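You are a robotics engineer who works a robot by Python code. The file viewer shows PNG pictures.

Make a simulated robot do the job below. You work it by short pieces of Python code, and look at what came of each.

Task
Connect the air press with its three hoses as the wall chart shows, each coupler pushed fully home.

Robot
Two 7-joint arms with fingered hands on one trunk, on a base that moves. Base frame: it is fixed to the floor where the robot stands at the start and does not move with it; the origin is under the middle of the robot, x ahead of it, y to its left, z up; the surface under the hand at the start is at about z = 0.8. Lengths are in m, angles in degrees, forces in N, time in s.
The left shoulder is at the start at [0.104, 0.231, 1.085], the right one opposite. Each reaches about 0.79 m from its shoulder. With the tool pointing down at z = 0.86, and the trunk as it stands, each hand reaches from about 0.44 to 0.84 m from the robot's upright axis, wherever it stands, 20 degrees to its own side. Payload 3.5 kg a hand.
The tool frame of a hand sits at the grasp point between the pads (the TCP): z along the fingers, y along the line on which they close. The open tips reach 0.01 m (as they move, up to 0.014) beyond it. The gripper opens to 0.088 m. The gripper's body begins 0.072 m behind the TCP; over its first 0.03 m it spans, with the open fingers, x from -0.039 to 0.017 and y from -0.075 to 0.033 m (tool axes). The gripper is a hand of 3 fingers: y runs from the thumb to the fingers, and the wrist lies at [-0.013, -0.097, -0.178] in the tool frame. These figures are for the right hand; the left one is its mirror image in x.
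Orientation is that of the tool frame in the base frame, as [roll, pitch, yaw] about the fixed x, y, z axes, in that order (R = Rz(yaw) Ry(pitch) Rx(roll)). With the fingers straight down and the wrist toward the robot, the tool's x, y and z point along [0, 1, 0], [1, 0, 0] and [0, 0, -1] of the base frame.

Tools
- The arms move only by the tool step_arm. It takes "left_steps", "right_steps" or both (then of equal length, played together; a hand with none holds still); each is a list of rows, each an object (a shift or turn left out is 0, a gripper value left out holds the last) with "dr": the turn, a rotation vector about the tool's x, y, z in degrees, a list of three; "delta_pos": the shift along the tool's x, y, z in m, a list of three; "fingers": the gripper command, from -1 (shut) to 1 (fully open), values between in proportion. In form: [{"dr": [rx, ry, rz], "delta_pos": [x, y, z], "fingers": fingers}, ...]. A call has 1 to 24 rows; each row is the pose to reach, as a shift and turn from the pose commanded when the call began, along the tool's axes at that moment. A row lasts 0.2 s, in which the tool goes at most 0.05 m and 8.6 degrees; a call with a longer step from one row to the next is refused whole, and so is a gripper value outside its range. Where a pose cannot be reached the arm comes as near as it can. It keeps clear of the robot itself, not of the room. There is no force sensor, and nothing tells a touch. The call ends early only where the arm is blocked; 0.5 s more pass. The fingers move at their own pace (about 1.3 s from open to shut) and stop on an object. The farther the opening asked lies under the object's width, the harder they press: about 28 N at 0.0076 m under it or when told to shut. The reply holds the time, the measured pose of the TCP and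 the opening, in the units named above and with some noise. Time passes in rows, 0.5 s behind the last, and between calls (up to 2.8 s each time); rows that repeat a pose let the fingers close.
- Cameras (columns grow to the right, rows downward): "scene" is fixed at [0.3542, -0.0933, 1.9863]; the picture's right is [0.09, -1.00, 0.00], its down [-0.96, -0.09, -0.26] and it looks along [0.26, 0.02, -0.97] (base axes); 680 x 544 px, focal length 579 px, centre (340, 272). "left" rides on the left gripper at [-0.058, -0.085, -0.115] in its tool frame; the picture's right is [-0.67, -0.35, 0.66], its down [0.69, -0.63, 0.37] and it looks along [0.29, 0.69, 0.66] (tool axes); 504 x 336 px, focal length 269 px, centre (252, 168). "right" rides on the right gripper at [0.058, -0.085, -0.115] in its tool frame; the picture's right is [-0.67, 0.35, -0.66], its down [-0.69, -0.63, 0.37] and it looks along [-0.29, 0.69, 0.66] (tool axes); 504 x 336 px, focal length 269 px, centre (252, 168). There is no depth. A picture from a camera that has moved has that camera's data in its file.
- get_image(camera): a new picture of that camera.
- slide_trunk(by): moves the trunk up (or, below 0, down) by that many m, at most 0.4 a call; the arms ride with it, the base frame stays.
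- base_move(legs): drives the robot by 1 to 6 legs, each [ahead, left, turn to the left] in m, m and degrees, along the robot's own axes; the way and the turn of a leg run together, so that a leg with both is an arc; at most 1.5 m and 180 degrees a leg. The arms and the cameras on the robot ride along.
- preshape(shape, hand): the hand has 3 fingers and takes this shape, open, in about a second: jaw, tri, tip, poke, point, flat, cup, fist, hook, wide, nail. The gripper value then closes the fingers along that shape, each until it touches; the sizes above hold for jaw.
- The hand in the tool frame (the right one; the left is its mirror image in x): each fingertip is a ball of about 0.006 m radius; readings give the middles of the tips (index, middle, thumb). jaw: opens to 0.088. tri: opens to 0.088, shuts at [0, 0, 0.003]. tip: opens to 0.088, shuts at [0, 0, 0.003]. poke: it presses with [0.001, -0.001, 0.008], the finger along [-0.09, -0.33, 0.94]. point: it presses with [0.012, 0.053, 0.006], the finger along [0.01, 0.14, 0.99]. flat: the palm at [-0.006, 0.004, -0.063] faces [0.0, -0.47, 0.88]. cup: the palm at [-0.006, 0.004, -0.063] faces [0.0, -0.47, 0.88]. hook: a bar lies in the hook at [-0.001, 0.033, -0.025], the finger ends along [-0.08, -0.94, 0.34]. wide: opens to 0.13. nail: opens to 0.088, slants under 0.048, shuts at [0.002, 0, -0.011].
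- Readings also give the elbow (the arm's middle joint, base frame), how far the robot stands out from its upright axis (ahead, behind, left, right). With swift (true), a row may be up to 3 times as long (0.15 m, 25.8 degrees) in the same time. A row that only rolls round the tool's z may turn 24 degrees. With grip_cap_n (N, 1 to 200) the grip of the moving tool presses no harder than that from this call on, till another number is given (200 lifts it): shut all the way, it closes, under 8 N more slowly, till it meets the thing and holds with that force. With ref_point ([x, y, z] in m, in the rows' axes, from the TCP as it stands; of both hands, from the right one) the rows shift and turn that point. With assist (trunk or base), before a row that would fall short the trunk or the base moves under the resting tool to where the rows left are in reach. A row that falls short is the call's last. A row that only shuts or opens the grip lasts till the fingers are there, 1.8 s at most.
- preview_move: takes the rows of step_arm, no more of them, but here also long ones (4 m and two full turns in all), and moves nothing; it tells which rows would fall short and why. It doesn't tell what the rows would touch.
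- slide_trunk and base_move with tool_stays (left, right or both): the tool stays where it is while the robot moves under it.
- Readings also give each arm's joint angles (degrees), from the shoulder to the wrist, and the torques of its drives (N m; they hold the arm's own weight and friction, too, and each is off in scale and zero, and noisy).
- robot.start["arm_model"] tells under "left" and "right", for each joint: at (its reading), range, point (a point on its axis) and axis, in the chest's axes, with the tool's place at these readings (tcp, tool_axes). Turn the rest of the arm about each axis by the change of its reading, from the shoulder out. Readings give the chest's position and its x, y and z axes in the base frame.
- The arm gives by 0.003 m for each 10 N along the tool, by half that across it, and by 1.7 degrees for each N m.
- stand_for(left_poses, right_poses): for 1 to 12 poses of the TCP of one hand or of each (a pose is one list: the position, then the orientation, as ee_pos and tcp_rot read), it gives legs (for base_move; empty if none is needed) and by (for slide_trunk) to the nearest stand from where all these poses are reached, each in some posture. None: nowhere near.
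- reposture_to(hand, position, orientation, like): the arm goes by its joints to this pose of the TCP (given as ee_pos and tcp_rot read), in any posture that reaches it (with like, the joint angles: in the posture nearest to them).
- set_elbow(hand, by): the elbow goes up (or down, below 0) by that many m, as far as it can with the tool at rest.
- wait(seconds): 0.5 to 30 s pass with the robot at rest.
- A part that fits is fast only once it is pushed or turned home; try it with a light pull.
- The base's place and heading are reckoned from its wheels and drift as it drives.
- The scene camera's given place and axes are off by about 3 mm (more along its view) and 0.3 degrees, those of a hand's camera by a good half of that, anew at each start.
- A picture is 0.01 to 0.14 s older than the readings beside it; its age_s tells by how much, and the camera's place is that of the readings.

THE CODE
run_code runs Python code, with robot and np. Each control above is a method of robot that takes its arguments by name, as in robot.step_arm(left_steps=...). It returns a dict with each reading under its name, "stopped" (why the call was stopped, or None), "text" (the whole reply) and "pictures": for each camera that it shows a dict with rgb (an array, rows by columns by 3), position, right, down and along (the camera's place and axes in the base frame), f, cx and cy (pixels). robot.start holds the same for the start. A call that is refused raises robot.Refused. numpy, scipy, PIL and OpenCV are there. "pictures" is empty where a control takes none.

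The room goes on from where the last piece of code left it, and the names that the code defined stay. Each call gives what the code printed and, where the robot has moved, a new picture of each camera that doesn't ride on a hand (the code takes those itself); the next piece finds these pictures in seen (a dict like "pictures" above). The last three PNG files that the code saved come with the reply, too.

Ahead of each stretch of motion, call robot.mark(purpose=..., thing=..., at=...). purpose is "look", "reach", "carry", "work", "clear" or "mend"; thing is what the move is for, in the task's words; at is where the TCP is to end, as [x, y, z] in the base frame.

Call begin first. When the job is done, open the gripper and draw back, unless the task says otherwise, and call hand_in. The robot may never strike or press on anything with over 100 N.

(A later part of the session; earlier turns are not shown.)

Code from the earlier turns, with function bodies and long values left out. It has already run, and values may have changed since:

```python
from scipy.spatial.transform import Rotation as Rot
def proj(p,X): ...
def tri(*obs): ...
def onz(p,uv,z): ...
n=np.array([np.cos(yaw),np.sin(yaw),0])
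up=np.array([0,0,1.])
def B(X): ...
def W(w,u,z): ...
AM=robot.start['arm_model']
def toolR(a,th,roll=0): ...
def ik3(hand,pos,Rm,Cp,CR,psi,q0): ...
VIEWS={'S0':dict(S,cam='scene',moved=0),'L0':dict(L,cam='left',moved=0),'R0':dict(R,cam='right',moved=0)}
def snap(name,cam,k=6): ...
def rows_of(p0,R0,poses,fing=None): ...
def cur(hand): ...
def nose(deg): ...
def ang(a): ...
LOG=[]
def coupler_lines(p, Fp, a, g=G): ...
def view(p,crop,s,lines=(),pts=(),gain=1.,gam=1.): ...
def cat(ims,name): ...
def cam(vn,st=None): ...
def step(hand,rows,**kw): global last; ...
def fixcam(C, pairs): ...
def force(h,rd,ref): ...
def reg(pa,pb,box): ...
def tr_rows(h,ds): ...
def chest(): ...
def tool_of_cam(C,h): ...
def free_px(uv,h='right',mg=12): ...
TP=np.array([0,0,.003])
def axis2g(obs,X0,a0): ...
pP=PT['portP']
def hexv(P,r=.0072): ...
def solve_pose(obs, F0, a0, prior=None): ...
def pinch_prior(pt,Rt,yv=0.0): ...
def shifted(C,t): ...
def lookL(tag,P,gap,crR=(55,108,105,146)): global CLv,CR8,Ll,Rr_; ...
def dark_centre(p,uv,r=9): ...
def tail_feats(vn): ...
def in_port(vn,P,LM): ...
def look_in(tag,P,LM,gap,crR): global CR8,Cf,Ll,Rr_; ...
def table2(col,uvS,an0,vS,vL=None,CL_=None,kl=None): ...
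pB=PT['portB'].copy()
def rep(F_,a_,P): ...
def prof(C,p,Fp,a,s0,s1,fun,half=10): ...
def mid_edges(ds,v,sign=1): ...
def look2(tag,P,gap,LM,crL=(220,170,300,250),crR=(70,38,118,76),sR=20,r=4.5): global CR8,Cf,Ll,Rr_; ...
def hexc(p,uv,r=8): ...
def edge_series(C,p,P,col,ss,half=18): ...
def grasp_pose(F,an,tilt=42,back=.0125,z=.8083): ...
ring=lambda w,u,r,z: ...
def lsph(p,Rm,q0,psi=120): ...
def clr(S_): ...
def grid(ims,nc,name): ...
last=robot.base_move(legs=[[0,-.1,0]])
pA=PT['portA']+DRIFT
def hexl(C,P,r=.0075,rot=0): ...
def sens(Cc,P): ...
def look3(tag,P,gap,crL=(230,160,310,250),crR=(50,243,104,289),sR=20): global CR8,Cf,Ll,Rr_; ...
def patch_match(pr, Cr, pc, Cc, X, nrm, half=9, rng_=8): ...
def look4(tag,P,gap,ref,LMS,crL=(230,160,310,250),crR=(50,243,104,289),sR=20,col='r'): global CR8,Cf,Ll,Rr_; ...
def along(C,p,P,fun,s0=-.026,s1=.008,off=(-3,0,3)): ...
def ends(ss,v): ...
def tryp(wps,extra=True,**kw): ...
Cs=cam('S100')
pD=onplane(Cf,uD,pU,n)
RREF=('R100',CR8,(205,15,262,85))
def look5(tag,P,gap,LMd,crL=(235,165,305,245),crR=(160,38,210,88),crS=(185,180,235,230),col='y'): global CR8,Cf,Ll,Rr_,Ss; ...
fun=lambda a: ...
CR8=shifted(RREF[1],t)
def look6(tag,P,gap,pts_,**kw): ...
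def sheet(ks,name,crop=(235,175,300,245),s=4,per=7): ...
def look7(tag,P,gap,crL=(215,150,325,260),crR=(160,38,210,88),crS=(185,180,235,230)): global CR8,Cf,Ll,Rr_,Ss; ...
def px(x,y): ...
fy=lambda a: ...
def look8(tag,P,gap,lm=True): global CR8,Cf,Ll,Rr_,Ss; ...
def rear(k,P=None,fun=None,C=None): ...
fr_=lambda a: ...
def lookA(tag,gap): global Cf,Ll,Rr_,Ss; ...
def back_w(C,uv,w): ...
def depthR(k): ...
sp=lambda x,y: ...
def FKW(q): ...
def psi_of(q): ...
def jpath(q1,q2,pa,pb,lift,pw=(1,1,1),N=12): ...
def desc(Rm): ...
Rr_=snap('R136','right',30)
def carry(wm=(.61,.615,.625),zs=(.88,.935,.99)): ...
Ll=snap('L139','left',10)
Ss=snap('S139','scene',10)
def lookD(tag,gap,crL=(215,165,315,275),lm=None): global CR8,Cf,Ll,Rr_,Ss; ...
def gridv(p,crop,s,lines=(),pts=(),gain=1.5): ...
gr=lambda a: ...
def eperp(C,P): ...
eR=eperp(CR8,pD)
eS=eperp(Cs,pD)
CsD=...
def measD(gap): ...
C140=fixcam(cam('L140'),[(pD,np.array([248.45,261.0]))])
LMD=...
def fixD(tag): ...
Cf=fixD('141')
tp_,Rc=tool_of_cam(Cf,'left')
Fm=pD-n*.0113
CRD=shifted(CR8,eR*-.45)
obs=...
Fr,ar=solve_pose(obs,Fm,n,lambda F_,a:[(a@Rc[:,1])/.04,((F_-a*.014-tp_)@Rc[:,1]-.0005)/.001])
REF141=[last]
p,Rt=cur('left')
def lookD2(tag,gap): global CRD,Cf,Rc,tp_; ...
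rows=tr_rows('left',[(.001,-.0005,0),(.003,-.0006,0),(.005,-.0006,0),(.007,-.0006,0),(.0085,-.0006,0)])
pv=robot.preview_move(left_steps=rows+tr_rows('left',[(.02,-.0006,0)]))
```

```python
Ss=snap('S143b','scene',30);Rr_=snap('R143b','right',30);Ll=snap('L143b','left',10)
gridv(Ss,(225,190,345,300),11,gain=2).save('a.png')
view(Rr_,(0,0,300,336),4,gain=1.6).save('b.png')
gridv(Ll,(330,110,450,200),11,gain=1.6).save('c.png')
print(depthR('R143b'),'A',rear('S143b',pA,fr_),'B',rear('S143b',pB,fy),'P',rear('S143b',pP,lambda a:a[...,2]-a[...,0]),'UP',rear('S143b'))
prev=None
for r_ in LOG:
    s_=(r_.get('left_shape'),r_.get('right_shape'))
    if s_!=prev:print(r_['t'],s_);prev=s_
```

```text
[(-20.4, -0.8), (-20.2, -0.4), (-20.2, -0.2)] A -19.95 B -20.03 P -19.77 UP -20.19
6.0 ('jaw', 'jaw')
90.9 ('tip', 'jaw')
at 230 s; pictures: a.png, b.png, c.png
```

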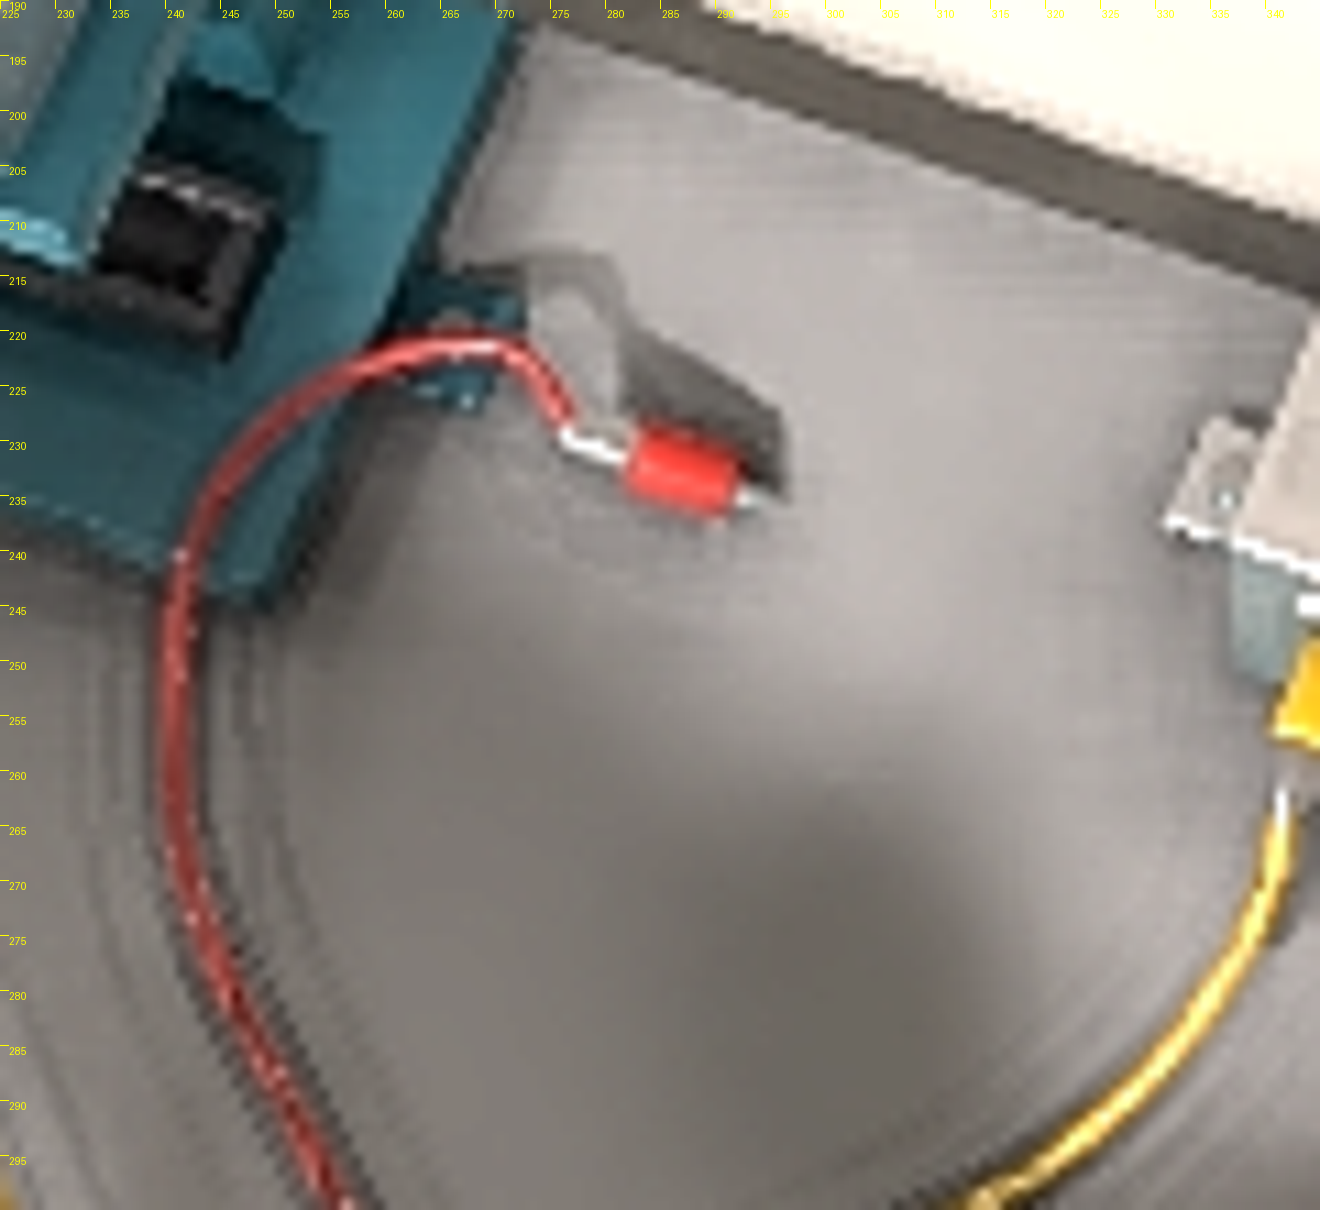

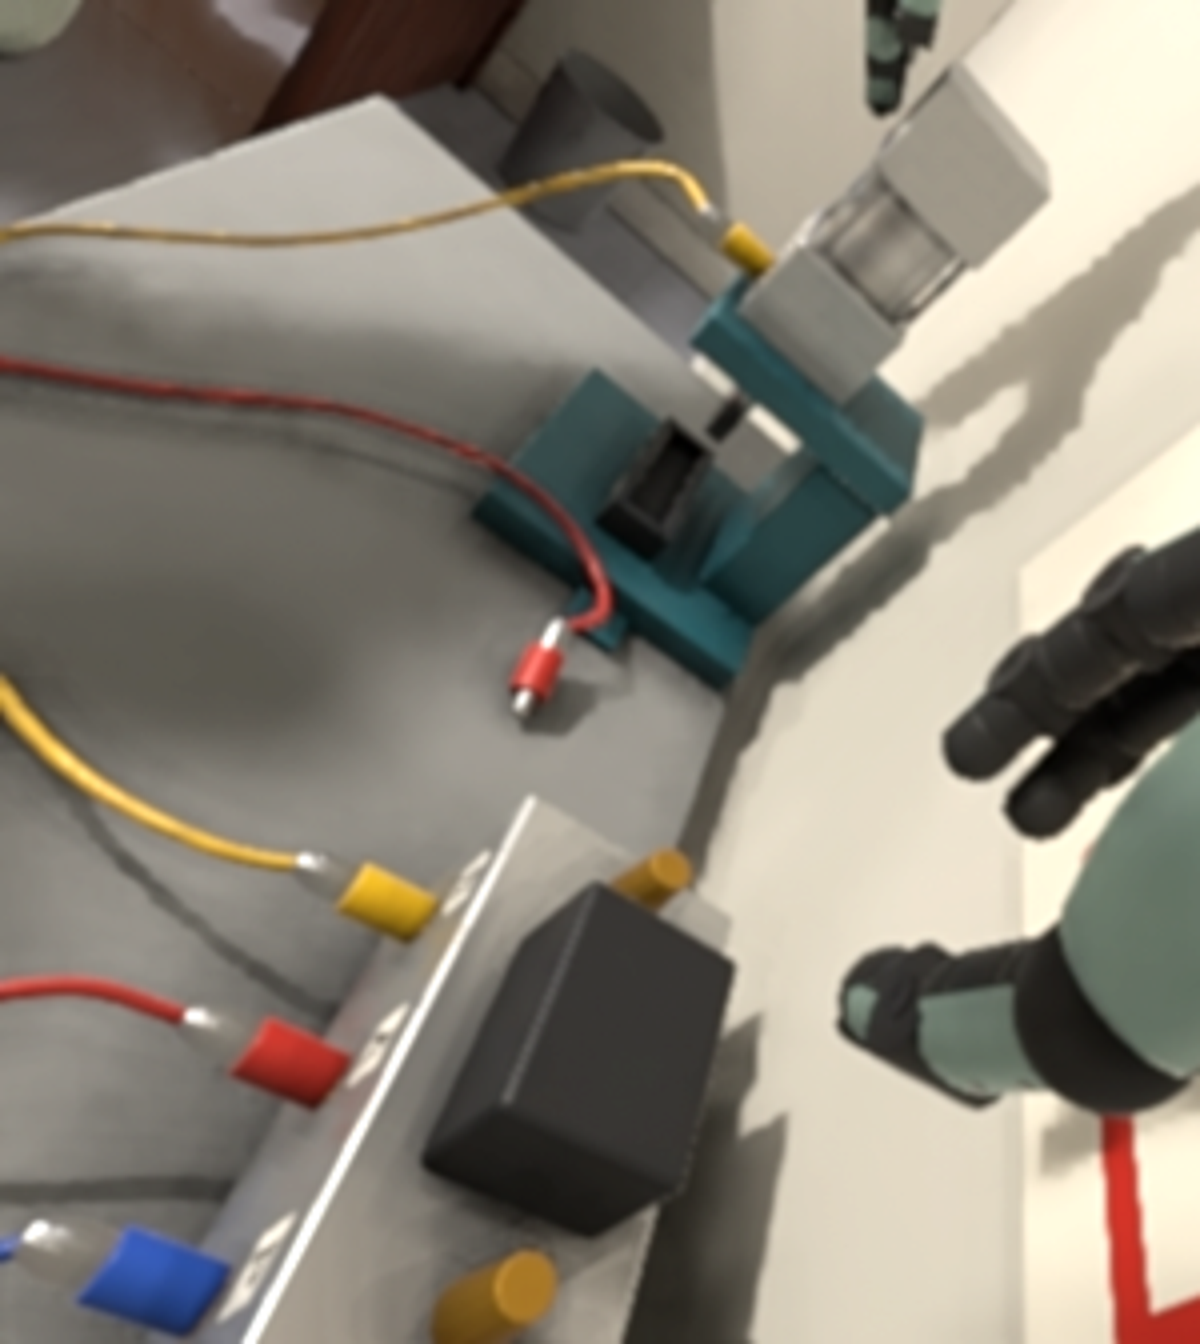

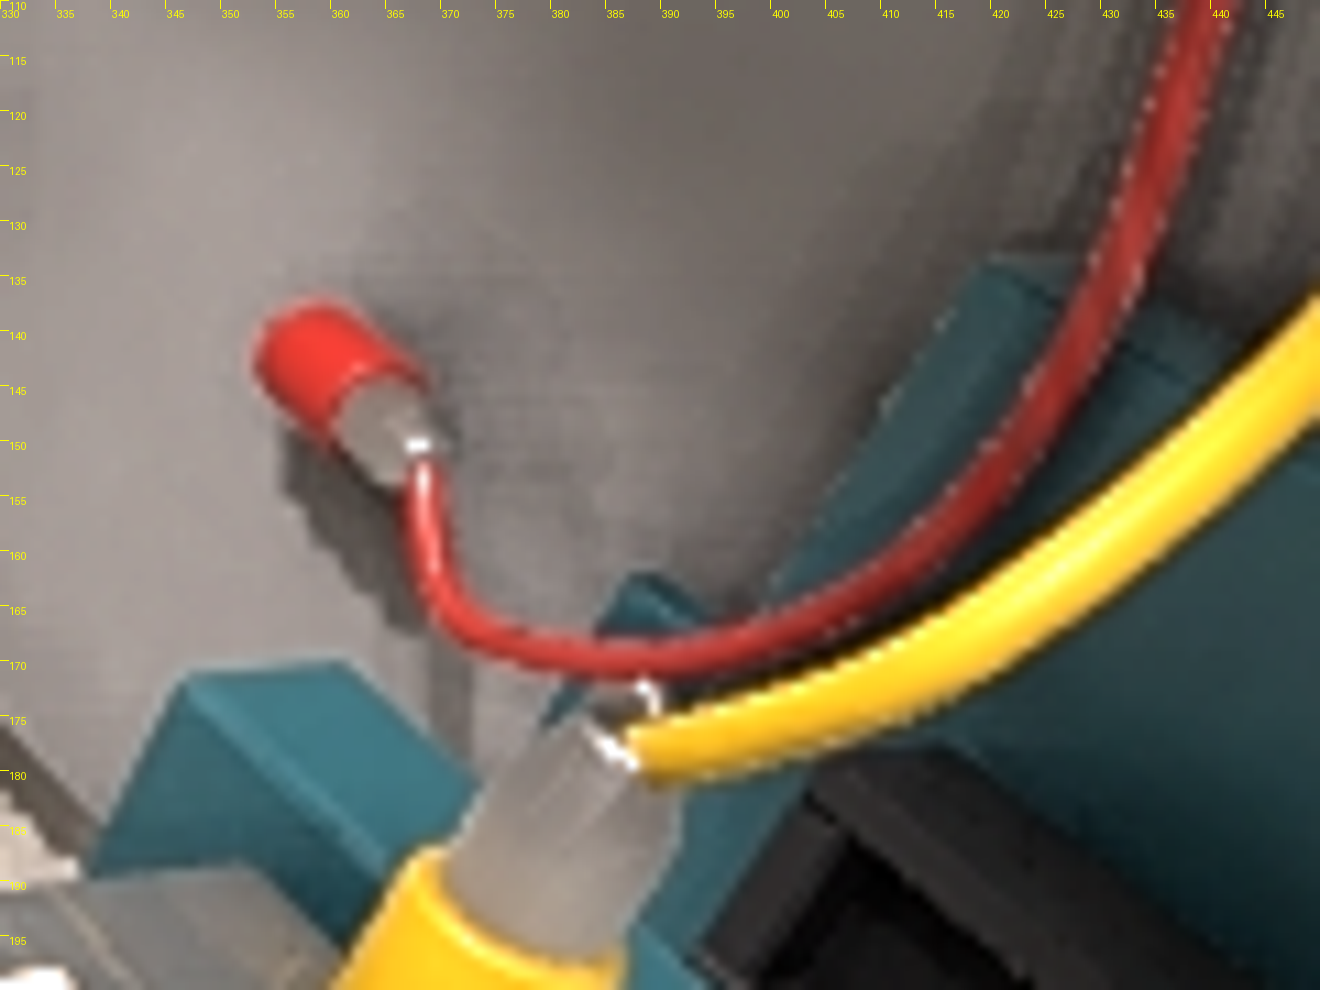

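```python
CL=fixD('143b');t=reg(VIEWS[RREF[0]],Rr_,RREF[2]);CRn=shifted(RREF[1],t)
pts={'front':((291.5,234.6),(132,173),(357.8,142)),'rear':((282.3,231.6),(136.8,163.7),(363.5,147.5)),'tail':((276,229.7),(140.5,156.3),(368,151.5))}
Q={}
for k,(a,b,c_) in pts.items():
    X,res=tri((Cs,np.array(a)),(CRn,np.array(b)),(CL,np.array(c_)));Q[k]=X;print(k,B(X).round(4),res)
ax_=Q['front']-Q['tail'];print(np.linalg.norm(ax_),B(ax_/np.linalg.norm(ax_)).round(3),ang(ax_))
# hose: intersect scene rays with the curve in the right picture
hs=[(273,224),(268,221.5),(258,223),(250,228),(243,236),(240.7,248),(241,262),(244,276),(251,291)]
hr=np.array([(570,628),(598,622),(607,600),(595,565),(570,520),(535,485),(490,462),(420,432),(340,410),(250,397),(150,387),(0,363)])/4
hrd=np.concatenate([np.linspace(a,b,30) for a,b in zip(hr[:-1],hr[1:])])
HP=[]
for uv in hs:
    zs=np.arange(.80,.86,.0005);d=[np.min(np.linalg.norm(hrd-proj(CRn,onz(Cs,np.array(uv,float),z)),axis=1)) for z in zs];z=zs[np.argmin(d)];HP.append(onz(Cs,np.array(uv,float),z));print(uv,B(HP[-1]).round(3),round(min(d),2))
print('base corner',B(tri((Cs,np.array([248.,244.])),(CRn,np.array([497,490])/4))[0]).round(3))
a_=ax_/np.linalg.norm(ax_)
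cat([gridv(Ss,(268,218,302,246),18,coupler_lines(Cs,Q['front'],a_),gain=1.8),gridv(Rr_,(118,148,156,186),16,coupler_lines(CRn,Q['front'],a_),gain=1.6),gridv(Ll,(346,130,380,164),18,coupler_lines(CL,Q['front'],a_),gain=1.6)],'a.png')
```

```text
lm 0.726 [-1.57  1.09]
lm 0.946 [-0.76  0.43]
lm 0.979 [-0.54  0.38]
lm 0.994 [-1.77  1.3 ]
cam fix mm [ 0.8 -0.2  0.9] [-0.01  0.01  0.02] res [ 0.1  0.1 -0.2  0.   0.1 -0.1]
front [ 0.7105 -0.2491  0.8073] [array([-0.1, -0.6]), array([-0.8,  0.1]), array([-0.1, -0.3])]
rear [ 0.7083 -0.2674  0.813 ] [array([ 0.6, -0.5]), array([-0.5, -0.7]), array([0.6, 0. ])]
tail [ 0.7062 -0.2804  0.8183] [array([ 0.7, -0.6]), array([-0.7, -0.8]), array([0.6, 0.1])]
0.03342394590607892 [ 0.13   0.935 -0.329] -82.07226620755634
(273, 224) [ 0.716 -0.293  0.813] 0.09
(268, 221.5) [ 0.72  -0.308  0.804] 0.09
(258, 223) [ 0.704 -0.323  0.82 ] 0.12
(250, 228) [ 0.687 -0.334  0.822] 0.1
(243, 236) [ 0.666 -0.341  0.82 ] 0.12
(240.7, 248) [ 0.64  -0.336  0.816] 0.09
(241, 262) [ 0.613 -0.324  0.813] 0.32
(244, 276) [ 0.588 -0.307  0.808] 0.32
(251, 291) [ 0.563 -0.281  0.806] 0.14
base corner [ 0.656 -0.325  0.817]
at 230 s; pictures: a.png
```

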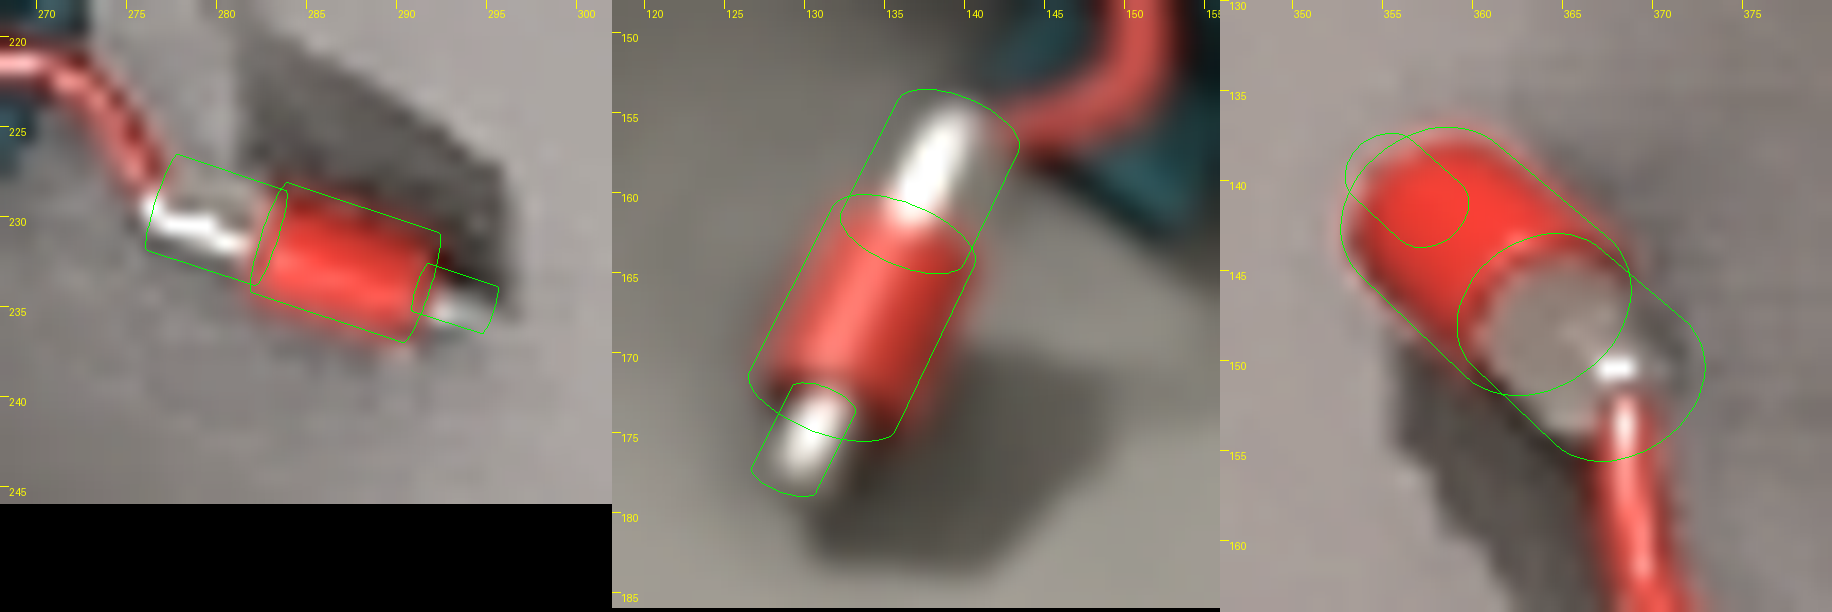

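```python
FL=np.diag([-1.,-1,1])
def toolF(a,th,roll=0):return toolR(a,th,roll)@FL
Cp,CRm=chest()
Fq=Q['front']+W(-.0005,0,.0003);aq=ax_/np.linalg.norm(ax_);pin=Fq-aq*.015;print(B(pin).round(4))
def ikall(pos,Rm,psis=(0,20,40,60,80,100,120,140),seeds=None):
    out=[]
    for psi in psis:
        best=None
        for q0 in seeds or ([100,60,-90,120,90,-90,100.],[30,50,-20,120,60,-90,100.],[60,60,-40,120,-60,90,-60.],[20,40,0,120,0,-100,120.]):
            q,err,el,mg=ik3('left',pos,Rm,Cp,CRm,psi,np.array(q0,float))
            qq=(q+180)%360-180;rg=np.array(AM['left']['range']);mg=np.minimum(qq-rg[:,0],rg[:,1]-qq).min()
            if err<.5 and (best is None or (qq[5]<0,mg)>(best[1][5]<0,best[0])):best=(mg,qq,el)
        if best:print('  psi',psi,best[1].round(0),'elbow',B(best[2]).round(3),'margin',round(best[0]))
print('pick');Rp=toolF(nose(-82),15);ikall(pin-Rp@TP,Rp,psis=(40,70,100,130))
for th in (35,50,85):
    print('DOWN',th);Rm=toolF(n,th);ikall(pD-n*.02-Rm@TP,Rm,psis=(0,25,50,75,100))
```

```text
[ 0.7081 -0.2631  0.8125]
pick
  psi 40 [ 40.  39.  -8. 106.  66. -99.  71.] elbow [ 0.371 -0.417  0.856] margin 38
  psi 70 [ 49.  61. -32. 106.  70. -78.  81.] elbow [ 0.379 -0.484  0.946] margin 38
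  psi 100 [ 76.  76. -73. 108.  68. -55.  93.] elbow [ 0.401 -0.497  1.06 ] margin 36
  psi 130 [ 116.   71. -127.  107.   54.  -31.  114.] elbow [ 0.432 -0.451  1.165] margin 20
DOWN 35
  psi 75 [  68.   76.  -28.  120.  125. -170. -144.] elbow [ 0.385 -0.507  1.059] margin -6
  psi 100 [ 107.   91.  -79.  121.  105. -126. -165.] elbow [ 0.354 -0.508  1.164] margin 7
DOWN 50
  psi 0 [  56.   12.   19.  128.   27. -148.  130.] elbow [ 0.439 -0.285  0.855] margin 16
  psi 75 [  57.   77.  -21.  128.   94. -149. -155.] elbow [ 0.362 -0.519  1.036] margin 15
  psi 100 [  96.   94.  -72.  130.   88. -121. -156.] elbow [ 0.337 -0.521  1.148] margin 14
DOWN 85
  psi 0 [ 34.   5.  17. 136.  -5. -86. 124.] elbow [ 0.336 -0.274  0.781] margin 8
  psi 25 [  30.   28.    6.  136.    5. -100.  152.] elbow [ 0.322 -0.384  0.806] margin 8
  psi 50 [  29.   50.   -5.  136.   18. -113.  179.] elbow [ 0.316 -0.473  0.874] margin -7
  psi 75 [  36.   72.  -20.  136.   33. -122. -153.] elbow [ 0.318 -0.527  0.973] margin 8
  psi 100 [  66.   91.  -59.  138.   45. -124. -127.] elbow [ 0.331 -0.534  1.088] margin 6
at 230 s; pictures: none, as the robot has not moved
```

```python
p,Rt=cur('left')
Rp=toolF(nose(-82),16);gP=pin-Rp@TP
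def seq(roll,th0=33,th1=75):
    Rmid=Rot.from_rotvec(up*np.radians(45)).as_matrix()@toolR(n,15)
    s=[(p+W(-.03,.01,0),Rt),(W(.65,-.30,.98),Rmid),(gP+W(-.01,0,.06),Rp),(gP,Rp),(gP+W(-.02,0,.04),Rp),
       (W(.645,-.29,.93),toolF(nose(-45),24,roll/2)),(W(.635,-.36,1.01),toolF(nose(-10),th0,roll))]
    for gap,th in ((.045,th0),(.022,th0),(.022,(th0+th1)/2),(.022,th1),(-.003,th1)):
        Rm=toolF(n,th,roll);s.append((pD-n*gap-Rm@TP,Rm))
    return s
for roll in (0,20,35,50,-25):
    s=seq(roll);print(roll,'y',B(s[-1][1][:,1]).round(2),robot.preview_move(left_steps=rows_of(p,Rt,s))['text'][:260].replace('\n',' '))
```

```text
0 y [-0. -1.  0.] left hand would fall short: row 7, 8 (row 7: joint 7 at its end (1 is at the shoulder); short by 0.042 m and 16.0 degrees; another posture of the arm reaches the last pose; with assist the robot looks for a place from which the rows are in reach) left fingerti
20 y [ 0.   -0.94  0.34] every row is in reach left fingertips at the last pose, as now bent (base frame): [[0.767, 0.198, 1.027], [0.722, 0.203, 1.027], [0.764, 0.192, 1.024]]
35 y [-0.   -0.82  0.57] every row is in reach left fingertips at the last pose, as now bent (base frame): [[0.767, 0.197, 1.028], [0.721, 0.202, 1.026], [0.764, 0.192, 1.023]]
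50 y [ 0.   -0.64  0.77] every row is in reach left fingertips at the last pose, as now bent (base frame): [[0.766, 0.196, 1.029], [0.721, 0.202, 1.025], [0.764, 0.193, 1.023]]
-25 y [ 0.   -0.91 -0.42] every row is in reach left fingertips at the last pose, as now bent (base frame): [[0.767, 0.198, 1.024], [0.722, 0.206, 1.029], [0.764, 0.192, 1.026]]
at 230 s; pictures: scene
```

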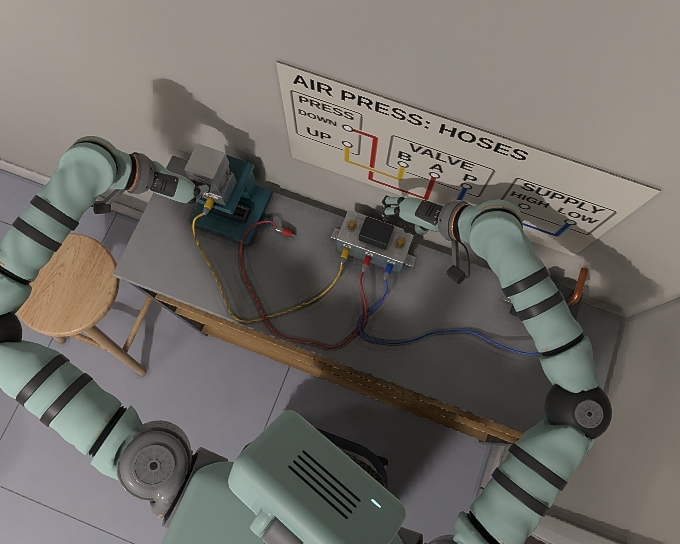

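```python
sd=([40,40,-10,125,50,-110,140.],[60,70,-30,125,80,-120,160.])
for roll in (25,40):
  for th in (33,55,75):
    print('roll',roll,'tilt',th);Rm=toolF(n,th,roll);ikall(pD-n*.02-Rm@TP,Rm,psis=(25,50,75,100),seeds=sd)
for th in (10,16,22):
    Rp=toolF(nose(-82),th);gP=pin-Rp@TP
    q,err,el,mg=ik3('left',gP,Rp,Cp,CRm,100,np.array([76,76,-73,108,68,-55,93.]))
    print(th,q.round(0),[B(x).round(3).tolist() for x in FKW(q)[2][3:]],'cam',B(gP+Rp@np.array([-.058,-.085,-.115])).round(3))
```

```text
roll 25 tilt 33
  psi 25 [ 55.  27.  -1. 121.  56. 171. 162.] elbow [ 0.437 -0.349  0.874] margin -7
roll 25 tilt 55
  psi 25 [  42.   28.    1.  132.    9. -126.  125.] elbow [ 0.381 -0.369  0.832] margin 12
  psi 50 [  43.   50.  -11.  132.   39. -147.  161.] elbow [ 0.375 -0.457  0.899] margin 11
  psi 75 [  53.   71.  -29.  132.   68. -158. -165.] elbow [ 0.37  -0.508  0.998] margin 6
  psi 100 [  86.   86.  -71.  134.   78. -148. -147.] elbow [ 0.368 -0.513  1.113] margin 10
roll 25 tilt 75
  psi 25 [ 28.  27.   4. 135.  -8. -92. 125.] elbow [ 0.316 -0.38   0.801] margin 9
  psi 50 [  29.   49.   -7.  135.    6. -109.  153.] elbow [ 0.314 -0.469  0.868] margin 9
  psi 75 [  36.   71.  -23.  135.   24. -123. -178.] elbow [ 0.322 -0.523  0.967] margin -6
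  psi 100 [  67.   89.  -63.  137.   41. -132. -148.] elbow [ 0.341 -0.531  1.081] margin 7
roll 40 tilt 33
  psi 25 [  50.   24.   -5.  121.   73.  138. -174.] elbow [ 0.417 -0.34   0.848] margin -2
roll 40 tilt 55
  psi 25 [  36.   26.   -1.  131.  -11. -108.  109.] elbow [ 0.356 -0.365  0.814] margin 13
  psi 50 [  39.   48.  -14.  131.   13. -131.  140.] elbow [ 0.361 -0.453  0.881] margin 13
  psi 75 [  50.   68.  -33.  132.   45. -152.  178.] elbow [ 0.368 -0.504  0.979] margin -6
  psi 100 [  82.   83.  -73.  133.   75. -163. -145.] elbow [ 0.38  -0.51   1.093] margin 1
roll 40 tilt 75
  psi 25 [ 24.  26.   4. 133. -22. -75. 113.] elbow [ 0.292 -0.378  0.792] margin 11
  psi 50 [ 25.  48.  -8. 133. -11. -95. 139.] elbow [ 0.295 -0.468  0.858] margin 11
  psi 75 [  32.   70.  -24.  134.    6. -114.  167.] elbow [ 0.311 -0.523  0.954] margin 5
  psi 100 [  61.   87.  -62.  135.   26. -131. -161.] elbow [ 0.338 -0.532  1.065] margin 9
10 [ 79.  74. -75. 108.  68. -61.  95.] [[0.41, -0.49, 1.062], [0.488, -0.44, 1.037], [0.606, -0.293, 0.988], [0.64, -0.29, 0.945]] cam [ 0.629 -0.215  0.939]
16 [ 76.  76. -73. 107.  68. -53.  93.] [[0.399, -0.498, 1.059], [0.479, -0.452, 1.033], [0.604, -0.311, 0.983], [0.638, -0.304, 0.941]] cam [ 0.627 -0.228  0.942]
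22 [ 72.  78. -70. 107.  68. -46.  90.] [[0.389, -0.505, 1.054], [0.47, -0.463, 1.027], [0.601, -0.328, 0.975], [0.636, -0.317, 0.935]] cam [ 0.625 -0.242  0.944]
at 230 s; pictures: none, as the robot has not moved
```

```python
prev=None
for r_ in [robot.start]+LOG:
    x,y,h=r_['robot x, y, heading'];c_=np.array(r_['chest position'])-[x,y,0];hh=np.radians(h);v=(round(c_[0]*np.cos(hh)+c_[1]*np.sin(hh),2),round(c_[2],2),round(r_['chest axes'][2][2],2))
    if v!=prev:print(r_.get('t'),v,r_['trunk travel left (down, up)']);prev=v
Cp0,CRm0=chest()
for dw,du,dz in ((0,0,.15),(0,0,.25),(-.08,0,.15),(-.08,.05,.2),(-.1,0,0)):
    Cp=Cp0+W(dw,du,dz);print('SHIFT',dw,du,dz)
    for roll,th in ((0,32),(15,32),(15,75)):
        print(' roll',roll,'tilt',th);Rm=toolF(n,th,roll);ikall(pD-n*.02-Rm@TP,Rm,psis=(25,50,75),seeds=sd)
    Rp=toolF(nose(-82),16);print(' pick');ikall(pin-Rp@TP,Rp,psis=(50,90),seeds=([60,60,-50,100,68,-70,93.],))
Cp=Cp0
```

```text
0.0 (np.float64(0.05), np.float64(1.07), 0.97) [-0.15, 0.305]
39.7 (np.float64(0.05), np.float64(1.06), 0.97) [-0.15, 0.305]
41.5 (np.float64(0.05), np.float64(1.07), 0.97) [-0.15, 0.305]
43.7 (np.float64(0.05), np.float64(1.06), 0.97) [-0.15, 0.305]
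53.5 (np.float64(0.05), np.float64(1.07), 0.97) [-0.15, 0.305]
70.7 (np.float64(0.04), np.float64(1.07), 0.97) [-0.15, 0.305]
71.8 (np.float64(0.05), np.float64(1.07), 0.97) [-0.15, 0.305]
122.3 (np.float64(0.04), np.float64(1.07), 0.97) [-0.15, 0.305]
123.3 (np.float64(0.05), np.float64(1.07), 0.97) [-0.15, 0.305]
144.2 (np.float64(0.04), np.float64(1.07), 0.97) [-0.15, 0.305]
145.4 (np.float64(0.05), np.float64(1.07), 0.97) [-0.15, 0.305]
158.3 (np.float64(0.05), np.float64(1.06), 0.97) [-0.15, 0.305]
159.8 (np.float64(0.05), np.float64(1.07), 0.97) [-0.148, 0.307]
164.7 (np.float64(0.05), np.float64(1.06), 0.97) [-0.148, 0.307]
176.9 (np.float64(0.05), np.float64(1.07), 0.97) [-0.148, 0.307]
191.6 (np.float64(0.05), np.float64(1.06), 0.97) [-0.148, 0.307]
194.1 (np.float64(0.05), np.float64(1.07), 0.97) [-0.148, 0.307]
195.2 (np.float64(0.04), np.float64(1.06), 0.97) [-0.148, 0.307]
196.8 (np.float64(0.05), np.float64(1.07), 0.97) [-0.148, 0.307]
197.9 (np.float64(0.05), np.float64(1.06), 0.97) [-0.148, 0.307]
209.4 (np.float64(0.05), np.float64(1.07), 0.97) [-0.148, 0.307]
218.2 (np.float64(0.05), np.float64(1.06), 0.97) [-0.148, 0.307]
228.6 (np.float64(0.05), np.float64(1.07), 0.97) [-0.148, 0.307]
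230.1 (np.float64(0.05), np.float64(1.06), 0.97) [-0.148, 0.307]
SHIFT 0 0 0.15
 roll 0 tilt 32
  psi 25 [  38.   28.    3.  119.   53. -157.  161.] elbow [ 0.364 -0.375  0.973] margin 7
  psi 50 [  39.   49.  -11.  119.   80. -161. -170.] elbow [ 0.36  -0.457  1.036] margin 2
  psi 75 [  49.   68.  -31.  120.   85. -143. -163.] elbow [ 0.364 -0.506  1.127] margin 9
 roll 15 tilt 32
  psi 25 [  36.   24.   -3.  119.   24. -144.  143.] elbow [ 0.355 -0.358  0.96 ] margin 20
  psi 50 [  40.   45.  -18.  119.   68. -169. -172.] elbow [ 0.365 -0.44   1.022] margin -5
  psi 75 [  52.   64.  -39.  120.   90. -167. -148.] elbow [ 0.383 -0.489  1.112] margin -3
 roll 15 tilt 75
  psi 25 [ 13.  22.  -3. 123. -26. -75. 147.] elbow [ 0.229 -0.363  0.923] margin 21
  psi 50 [ 16.  43. -17. 123. -13. -95. 171.] elbow [ 0.253 -0.451  0.978] margin 1
  psi 75 [  27.   62.  -36.  124.    5. -114. -162.] elbow [ 0.296 -0.506  1.058] margin 10
 pick
  psi 50 [ 33.  39. -22.  90.  49. -65.  60.] elbow [ 0.337 -0.419  0.985] margin 54
  psi 90 [ 53.  60. -62.  92.  47. -45.  87.] elbow [ 0.392 -0.472  1.091] margin 52
SHIFT 0 0 0.25
 roll 0 tilt 32
  psi 25 [  27.   24.   -1.  113.   26. -125.  146.] elbow [ 0.309 -0.365  1.042] margin 26
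  psi 50 [  30.   44.  -16.  113.   47. -131.  171.] elbow [ 0.322 -0.445  1.098] margin 1
  psi 75 [  41.   62.  -38.  114.   62. -126. -171.] elbow [ 0.348 -0.495  1.18 ] margin 1
 roll 15 tilt 32
  psi 25 [  27.   22.   -7.  110.    6. -121.  141.] elbow [ 0.305 -0.352  1.035] margin 31
  psi 50 [  32.   41.  -24.  111.   34. -137.  170.] elbow [ 0.329 -0.43   1.089] margin 2
  psi 75 [  45.   58.  -46.  111.   58. -142. -164.] elbow [ 0.366 -0.476  1.167] margin 8
 roll 15 tilt 75
  psi 25 [  8.  19.  -7. 108. -45. -63. 164.] elbow [ 0.204 -0.35   1.018] margin 8
  psi 50 [  13.   38.  -23.  108.  -29.  -85. -177.] elbow [ 0.235 -0.43   1.06 ] margin -5
  psi 75 [  25.   55.  -45.  109.   -9. -106. -154.] elbow [ 0.289 -0.482  1.12 ] margin 18
 pick
  psi 50 [ 34.  32. -26.  71.  41. -45.  49.] elbow [ 0.339 -0.388  1.066] margin 55
  psi 90 [ 50.  48. -66.  72.  35. -31.  85.] elbow [ 0.395 -0.431  1.14 ] margin 70
SHIFT -0.08 0 0.15
 roll 0 tilt 32
  psi 25 [  49.   28.    0.  100.   37. -137.  148.] elbow [ 0.332 -0.361  1.004] margin 24
  psi 50 [  51.   46.  -17.  100.   61. -139.  170.] elbow [ 0.33  -0.432  1.058] margin 2
  psi 75 [  62.   63.  -41.  100.   74. -128. -178.] elbow [ 0.333 -0.474  1.137] margin -6
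 roll 15 tilt 32
  psi 25 [  47.   24.   -4.   99.   16. -129.  138.] elbow [ 0.326 -0.344  0.99 ] margin 34
  psi 50 [  51.   42.  -22.   99.   46. -142.  166.] elbow [ 0.333 -0.415  1.044] margin 6
  psi 75 [  63.   58.  -46.  100.   68. -141. -174.] elbow [ 0.346 -0.457  1.122] margin -2
 roll 15 tilt 75
  psi 25 [ 26.  22.  -3. 107. -27. -72. 149.] elbow [ 0.223 -0.358  0.937] margin 23
  psi 50 [ 30.  42. -20. 107. -12. -90. 171.] elbow [ 0.24  -0.435  0.988] margin 1
  psi 75 [  41.   59.  -42.  108.    5. -105. -165.] elbow [ 0.273 -0.483  1.064] margin 7
 pick
  psi 50 [ 48.  35. -26.  67.  53. -57.  49.] elbow [ 0.327 -0.384  1.012] margin 58
  psi 90 [ 64.  50. -67.  68.  62. -38.  69.] elbow [ 0.363 -0.421  1.094] margin 66
SHIFT -0.08 0.05 0.2
 roll 0 tilt 32
  psi 25 [  42.   29.    5.   95.   27. -118.  136.] elbow [ 0.303 -0.327  1.038] margin 36
  psi 50 [  44.   47.  -13.   95.   47. -120.  156.] elbow [ 0.299 -0.395  1.089] margin 16
  psi 75 [  52.   63.  -36.   96.   61. -113.  170.] elbow [ 0.306 -0.437  1.163] margin 2
 roll 15 tilt 32
  psi 25 [  41.   26.    0.   94.    8. -113.  131.] elbow [ 0.298 -0.311  1.026] margin 41
  psi 50 [  44.   43.  -18.   95.   32. -122.  154.] elbow [ 0.302 -0.379  1.075] margin 18
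  psi 75 [  54.   59.  -42.   95.   51. -123.  173.] elbow [ 0.317 -0.421  1.149] margin -1
 roll 15 tilt 75
  psi 25 [ 22.  22.   2.  98. -35. -57. 151.] elbow [ 0.203 -0.312  0.982] margin 21
  psi 50 [ 24.  40. -15.  98. -23. -74. 172.] elbow [ 0.214 -0.386  1.028] margin 0
  psi 75 [  33.   57.  -37.   99.   -7.  -90. -166.] elbow [ 0.244 -0.435  1.094] margin 6
 pick
  psi 50 [ 48.  33. -23.  52.  59. -45.  31.] elbow [ 0.327 -0.329  1.059] margin 50
  psi 90 [ 60.  46. -64.  53.  73. -28.  45.] elbow [ 0.355 -0.361  1.118] margin 51
SHIFT -0.1 0 0
 roll 0 tilt 32
  psi 25 [  70.   34.    1.   92.   66. -168.  165.] elbow [ 0.382 -0.36   0.952] margin -4
  psi 50 [  72.   51.  -18.   92.   91. -165. -176.] elbow [ 0.363 -0.424  1.001] margin -4
  psi 75 [  83.   66.  -43.   93.   95. -141. -178.] elbow [ 0.342 -0.461  1.073] margin -6
 roll 15 tilt 32
  psi 25 [  67.   29.   -1.   94.   90.  150. -163.] elbow [ 0.378 -0.341  0.93 ] margin 9
  psi 50 [  71.   47.  -20.   94.  101.  166. -158.] elbow [ 0.368 -0.408  0.981] margin -2
  psi 75 [  82.   62.  -45.   95.   89. -154. -175.] elbow [ 0.354 -0.447  1.056] margin -3
 roll 15 tilt 75
  psi 25 [ 43.  28.   2. 113.  -5. -91. 136.] elbow [ 0.289 -0.369  0.838] margin 31
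  psi 50 [  45.   48.  -14.  113.   11. -104.  160.] elbow [ 0.286 -0.448  0.898] margin 12
  psi 75 [  56.   67.  -35.  114.   27. -112. -175.] elbow [ 0.287 -0.494  0.986] margin -3
 pick
  psi 50 [ 58.  42. -22.  78.  67. -80.  61.] elbow [ 0.34  -0.404  0.918] margin 65
  psi 90 [ 77.  60. -65.  78.  79. -54.  70.] elbow [ 0.352 -0.445  1.023] margin 66
at 230 s; pictures: none, as the robot has not moved
```

```python
Cp,CRm=chest();rg=np.array(AM['left']['range'])
def sols(pos,Rm,psi):
    out=[]
    base={25:[40,28,0,120],50:[42,50,-12,120],75:[50,75,-25,115],100:[95,95,-75,110],115:[120,100,-105,110]}[psi]
    for wq in ([90,-90,100],[150,-70,-100],[0,-100,130],[-90,90,-80],[0,80,100],[100,60,-120],[-100,-80,0]):
        q,err,el,mg=ik3('left',pos,Rm,Cp,CRm,psi,np.array(base+wq,float));qq=(q+180)%360-180;mg=np.minimum(qq-rg[:,0],rg[:,1]-qq).min()
        if err<.5 and mg>0 and not any(np.abs(qq-o[1]).max()<2 for o in out):out.append((round(mg),qq.round(0)))
        if len(out)==2:break
    return out
for roll in (-30,-60,-90,-120,60,90):
    for th in (33,70):
        Rm=toolF(n,th,roll);print('roll',roll,'tilt',th,'y',B(Rm[:,1]).round(2))
        for psi in (50,75,100):print('   ',psi,sols(pD-n*.02-Rm@TP,Rm,psi))
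```

```text
roll -30 tilt 33 y [ 0.   -0.87 -0.5 ]
    50 []
    75 [(16, array([  60.,   86.,  -17.,  110., -148.,  123.,  -81.]))]
    100 [(32, array([ 123.,  100.,  -96.,  112., -121.,   92.,  -61.])), (1, array([-62., 121.,  90., 103., 114., -93., 171.]))]
roll -30 tilt 70 y [ 0.   -0.87 -0.5 ]
    50 [(12, array([  38.,   59.,    6.,  132.,   77., -135., -154.])), (8, array([ 38.,  59.,   6., 132., 156., 135., -74.]))]
    75 [(12, array([  38.,   81.,   -5.,  132.,   77., -114., -146.]))]
    100 [(10, array([  68.,  102.,  -47.,  134.,   73.,  -92., -139.])), (2, array([  68.,  102.,  -47.,  134., -162.,   92.,  -14.]))]
roll -60 tilt 33 y [ 0.   -0.5  -0.87]
    50 [(24, array([  44.,   71.,   12.,  101., -140.,  126.,  -85.]))]
    75 [(3, array([ 41.,  89.,  -2., 100., 130., -98., 169.])), (44, array([  41.,   89.,   -2.,  100., -110.,   98.,  -71.]))]
    100 [(21, array([ 122.,  107., -102.,  103.,  136.,  -71.,  151.])), (40, array([ 122.,  107., -102.,  103.,  -84.,   71.,  -68.]))]
roll -60 tilt 70 y [ 0.   -0.5  -0.87]
    50 [(18, array([  33.,   64.,   16.,  126.,   91., -116., -146.]))]
    75 [(18, array([  24.,   85.,   11.,  126.,   88.,  -89., -146.])), (18, array([  24.,   85.,   11.,  126., -145.,   89.,  -18.]))]
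    100 [(15, array([ 147.,  113., -130.,  129.,   78.,  -61., -143.])), (19, array([   4.,  106.,   18.,  125., -130.,   64.,    1.]))]
roll -90 tilt 33 y [ 0.  0. -1.]
    50 [(52, array([  33.,   69.,   18.,   92., -106.,  105.,  -74.]))]
    75 [(15, array([ 27.,  86.,   5.,  92., 149., -84., 155.])), (52, array([ 27.,  86.,   5.,  92., -79.,  84., -74.]))]
    100 [(44, array([ 35., 103., -21.,  93., -50.,  68., -83.]))]
roll -90 tilt 70 y [-0.  0. -1.]
    50 [(24, array([  24.,   65.,   24.,  120.,  101.,  -93., -145.])), (24, array([  24.,   65.,   24.,  120., -135.,   93.,  -21.]))]
    75 [(22, array([  10.,   84.,   22.,  119.,  101.,  -66., -150.])), (25, array([  10.,   84.,   22.,  119., -115.,   66.,   -6.]))]
    100 [(13, array([ 129.,  118., -116.,  123.,  101.,  -37., -159.])), (21, array([ 129.,  118., -116.,  123.,  -98.,   37.,    2.]))]
roll -120 tilt 33 y [ 0.    0.5  -0.87]
    50 [(9, array([ 26.,  62.,  18.,  88., 155., -91., 163.])), (56, array([ 26.,  62.,  18.,  88., -78.,  91., -71.]))]
    75 [(57, array([ 21.,  79.,   4.,  87., -50.,  76., -80.]))]
    100 [(1, array([  27.,   95.,  -21.,   88., -163.,  -71.,  122.])), (52, array([ 27.,  95., -21.,  88., -21.,  71., -97.]))]
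roll -120 tilt 70 y [ 0.    0.5  -0.87]
    50 [(25, array([  16.,   62.,   27.,  115.,  112.,  -73., -147.])), (29, array([  16.,   62.,   27.,  115., -108.,   73.,   -7.]))]
    75 [(12, array([   3.,   80.,   24.,  114.,  120.,  -47., -160.])), (30, array([  3.,  80.,  24., 114., -85.,  47.,  -4.]))]
    100 [(8, array([ 142.,  121., -135.,  117.,  149.,  -25.,  164.])), (1, array([-26.,  99.,  37., 112., 147., -26., 171.]))]
roll 60 tilt 33 y [ 0.   -0.5   0.87]
    50 [(21, array([  47.,   43.,  -24.,  120.,    1., -143.,  124.])), (4, array([  47.,   43.,  -24.,  120.,   69.,  143., -168.]))]
    75 []
    100 []
roll 60 tilt 70 y [ 0.   -0.5   0.87]
    50 [(13, array([ 22.,  47.,  -9., 131., -27., -84., 123.])), (13, array([  22.,   47.,   -8.,  131.,  105.,   84., -106.]))]
    75 [(13, array([  30.,   68.,  -25.,  131.,  -11., -107.,  148.])), (13, array([  30.,   68.,  -25.,  131.,  101.,  107., -100.]))]
    100 [(11, array([ 58.,  85., -62., 133.,  98., 130., -95.]))]
roll 90 tilt 33 y [0. 0. 1.]
    50 [(29, array([  35.,   42.,  -24.,  115.,  -45., -106.,  100.])), (25, array([  35.,   42.,  -24.,  115.,   67.,  106., -147.]))]
    75 [(25, array([  49.,   59.,  -46.,  116.,  -12., -139.,  127.])), (12, array([  49.,   59.,  -46.,  116.,   61.,  139., -160.]))]
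    100 []
roll 90 tilt 70 y [-0.  0.  1.]
    50 [(19, array([ 14.,  45.,  -3., 125., -58., -54., 109.])), (19, array([  14.,   45.,   -3.,  125.,   94.,   54., -100.]))]
    75 [(19, array([ 19.,  67., -19., 125., -44., -80., 127.])), (19, array([ 19.,  67., -19., 125.,  91.,  80., -99.]))]
    100 [(17, array([  40.,   85.,  -50.,  127.,  -25., -107.,  149.])), (17, array([  40.,   85.,  -50.,  127.,   87.,  107., -100.]))]
at 230 s; pictures: none, as the robot has not moved
```

```python
for roll in (-50,-65,-80):
    for th in (28,36,44):
        Rm=toolF(n,th,roll);o=[]
        for psi,b in ((80,[45,92,-10,100]),(92,[80,100,-55,100]),(104,[122,107,-102,103]),(116,[140,100,-125,103])):
            q,err,el,mg=ik3('left',pD-n*.02-Rm@TP,Rm,Cp,CRm,psi,np.array(b+[136,-71,151.]));o.append((psi,round(mg),q[4:].round(0).tolist()))
        print(roll,th,o)
# yellow hose in 3D
ys=[(203,212),(197,216),(194,222),(194,232),(198,245),(206,260),(214,278),(222,298),(228,312)]
yr=np.array([(705,205),(690,180),(660,164),(620,167),(540,187),(480,207),(400,228),(300,240),(200,238),(100,232),(0,233)])/4
yrd=np.concatenate([np.linspace(a,b,30) for a,b in zip(yr[:-1],yr[1:])]);YP=[]
for uv in ys:
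    zs=np.arange(.80,.96,.0005);d=[np.min(np.linalg.norm(yrd-proj(CRn,onz(Cs,np.array(uv,float),z)),axis=1)) for z in zs];z=zs[np.argmin(d)];YP.append(onz(Cs,np.array(uv,float),z));print(uv,B(YP[-1]).round(3),round(min(d),2))
print('plate corner',B(tri((Cs,np.array([232.5,213.5])),(CRn,np.array([728,308])/4))[0]).round(3))
gridv(Ss,(180,170,280,320),7,pts=ys,gain=1.8).save('a.png')
```

```text
-50 28 [(80, 5, [130.0, -103.0, 167.0]), (92, 12, [132.0, -90.0, 160.0]), (104, 19, [133.0, -77.0, 151.0]), (116, -13, [139.0, -66.0, 142.0])]
-50 36 [(80, -2, [122.0, -97.0, 174.0]), (92, 5, [124.0, -84.0, 167.0]), (104, 3, [123.0, -69.0, 159.0]), (116, -23, [128.0, -58.0, 151.0])]
-50 44 [(80, -9, [113.0, -93.0, 181.0]), (92, -5, [115.0, -80.0, 177.0]), (104, -14, [111.0, -63.0, 170.0]), (116, -31, [115.0, -51.0, 165.0])]
-65 28 [(80, 13, [139.0, -94.0, 159.0]), (92, 20, [144.0, -84.0, 151.0]), (104, 16, [148.0, -72.0, 139.0]), (116, -16, [157.0, -63.0, 129.0])]
-65 36 [(80, 6, [131.0, -87.0, 166.0]), (92, 14, [135.0, -76.0, 158.0]), (104, -7, [138.0, -62.0, 147.0]), (116, -29, [147.0, -53.0, 136.0])]
-65 44 [(80, -2, [122.0, -82.0, 174.0]), (92, 4, [125.0, -70.0, 168.0]), (104, 12, [131.0, -58.0, 160.0]), (116, -40, [135.0, -44.0, 148.0])]
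-80 28 [(80, 14, [150.0, -88.0, 152.0]), (92, 7, [157.0, -80.0, 143.0]), (104, 0, [164.0, -71.0, 131.0]), (116, -11, [175.0, -65.0, 118.0])]
-80 36 [(80, 14, [141.0, -80.0, 158.0]), (92, 16, [148.0, -71.0, 149.0]), (104, 9, [155.0, -60.0, 135.0]), (116, -30, [168.0, -54.0, 123.0])]
-80 44 [(80, 5, [132.0, -73.0, 167.0]), (92, 13, [138.0, -63.0, 159.0]), (104, 18, [146.0, -52.0, 146.0]), (116, -45, [158.0, -43.0, 131.0])]
(203, 212) [ 0.651 -0.397  0.944] 1.33
(197, 216) [ 0.639 -0.405  0.944] 0.14
(194, 222) [ 0.627 -0.407  0.939] 0.12
(194, 232) [ 0.613 -0.404  0.922] 0.15
(198, 245) [ 0.597 -0.395  0.896] 0.16
(206, 260) [ 0.579 -0.376  0.869] 0.12
(214, 278) [ 0.555 -0.354  0.842] 0.33
(222, 298) [ 0.526 -0.327  0.821] 0.16
(228, 312) [ 0.505 -0.307  0.808] 0.19
plate corner [ 0.675 -0.346  0.937]
at 230 s; pictures: a.png
```

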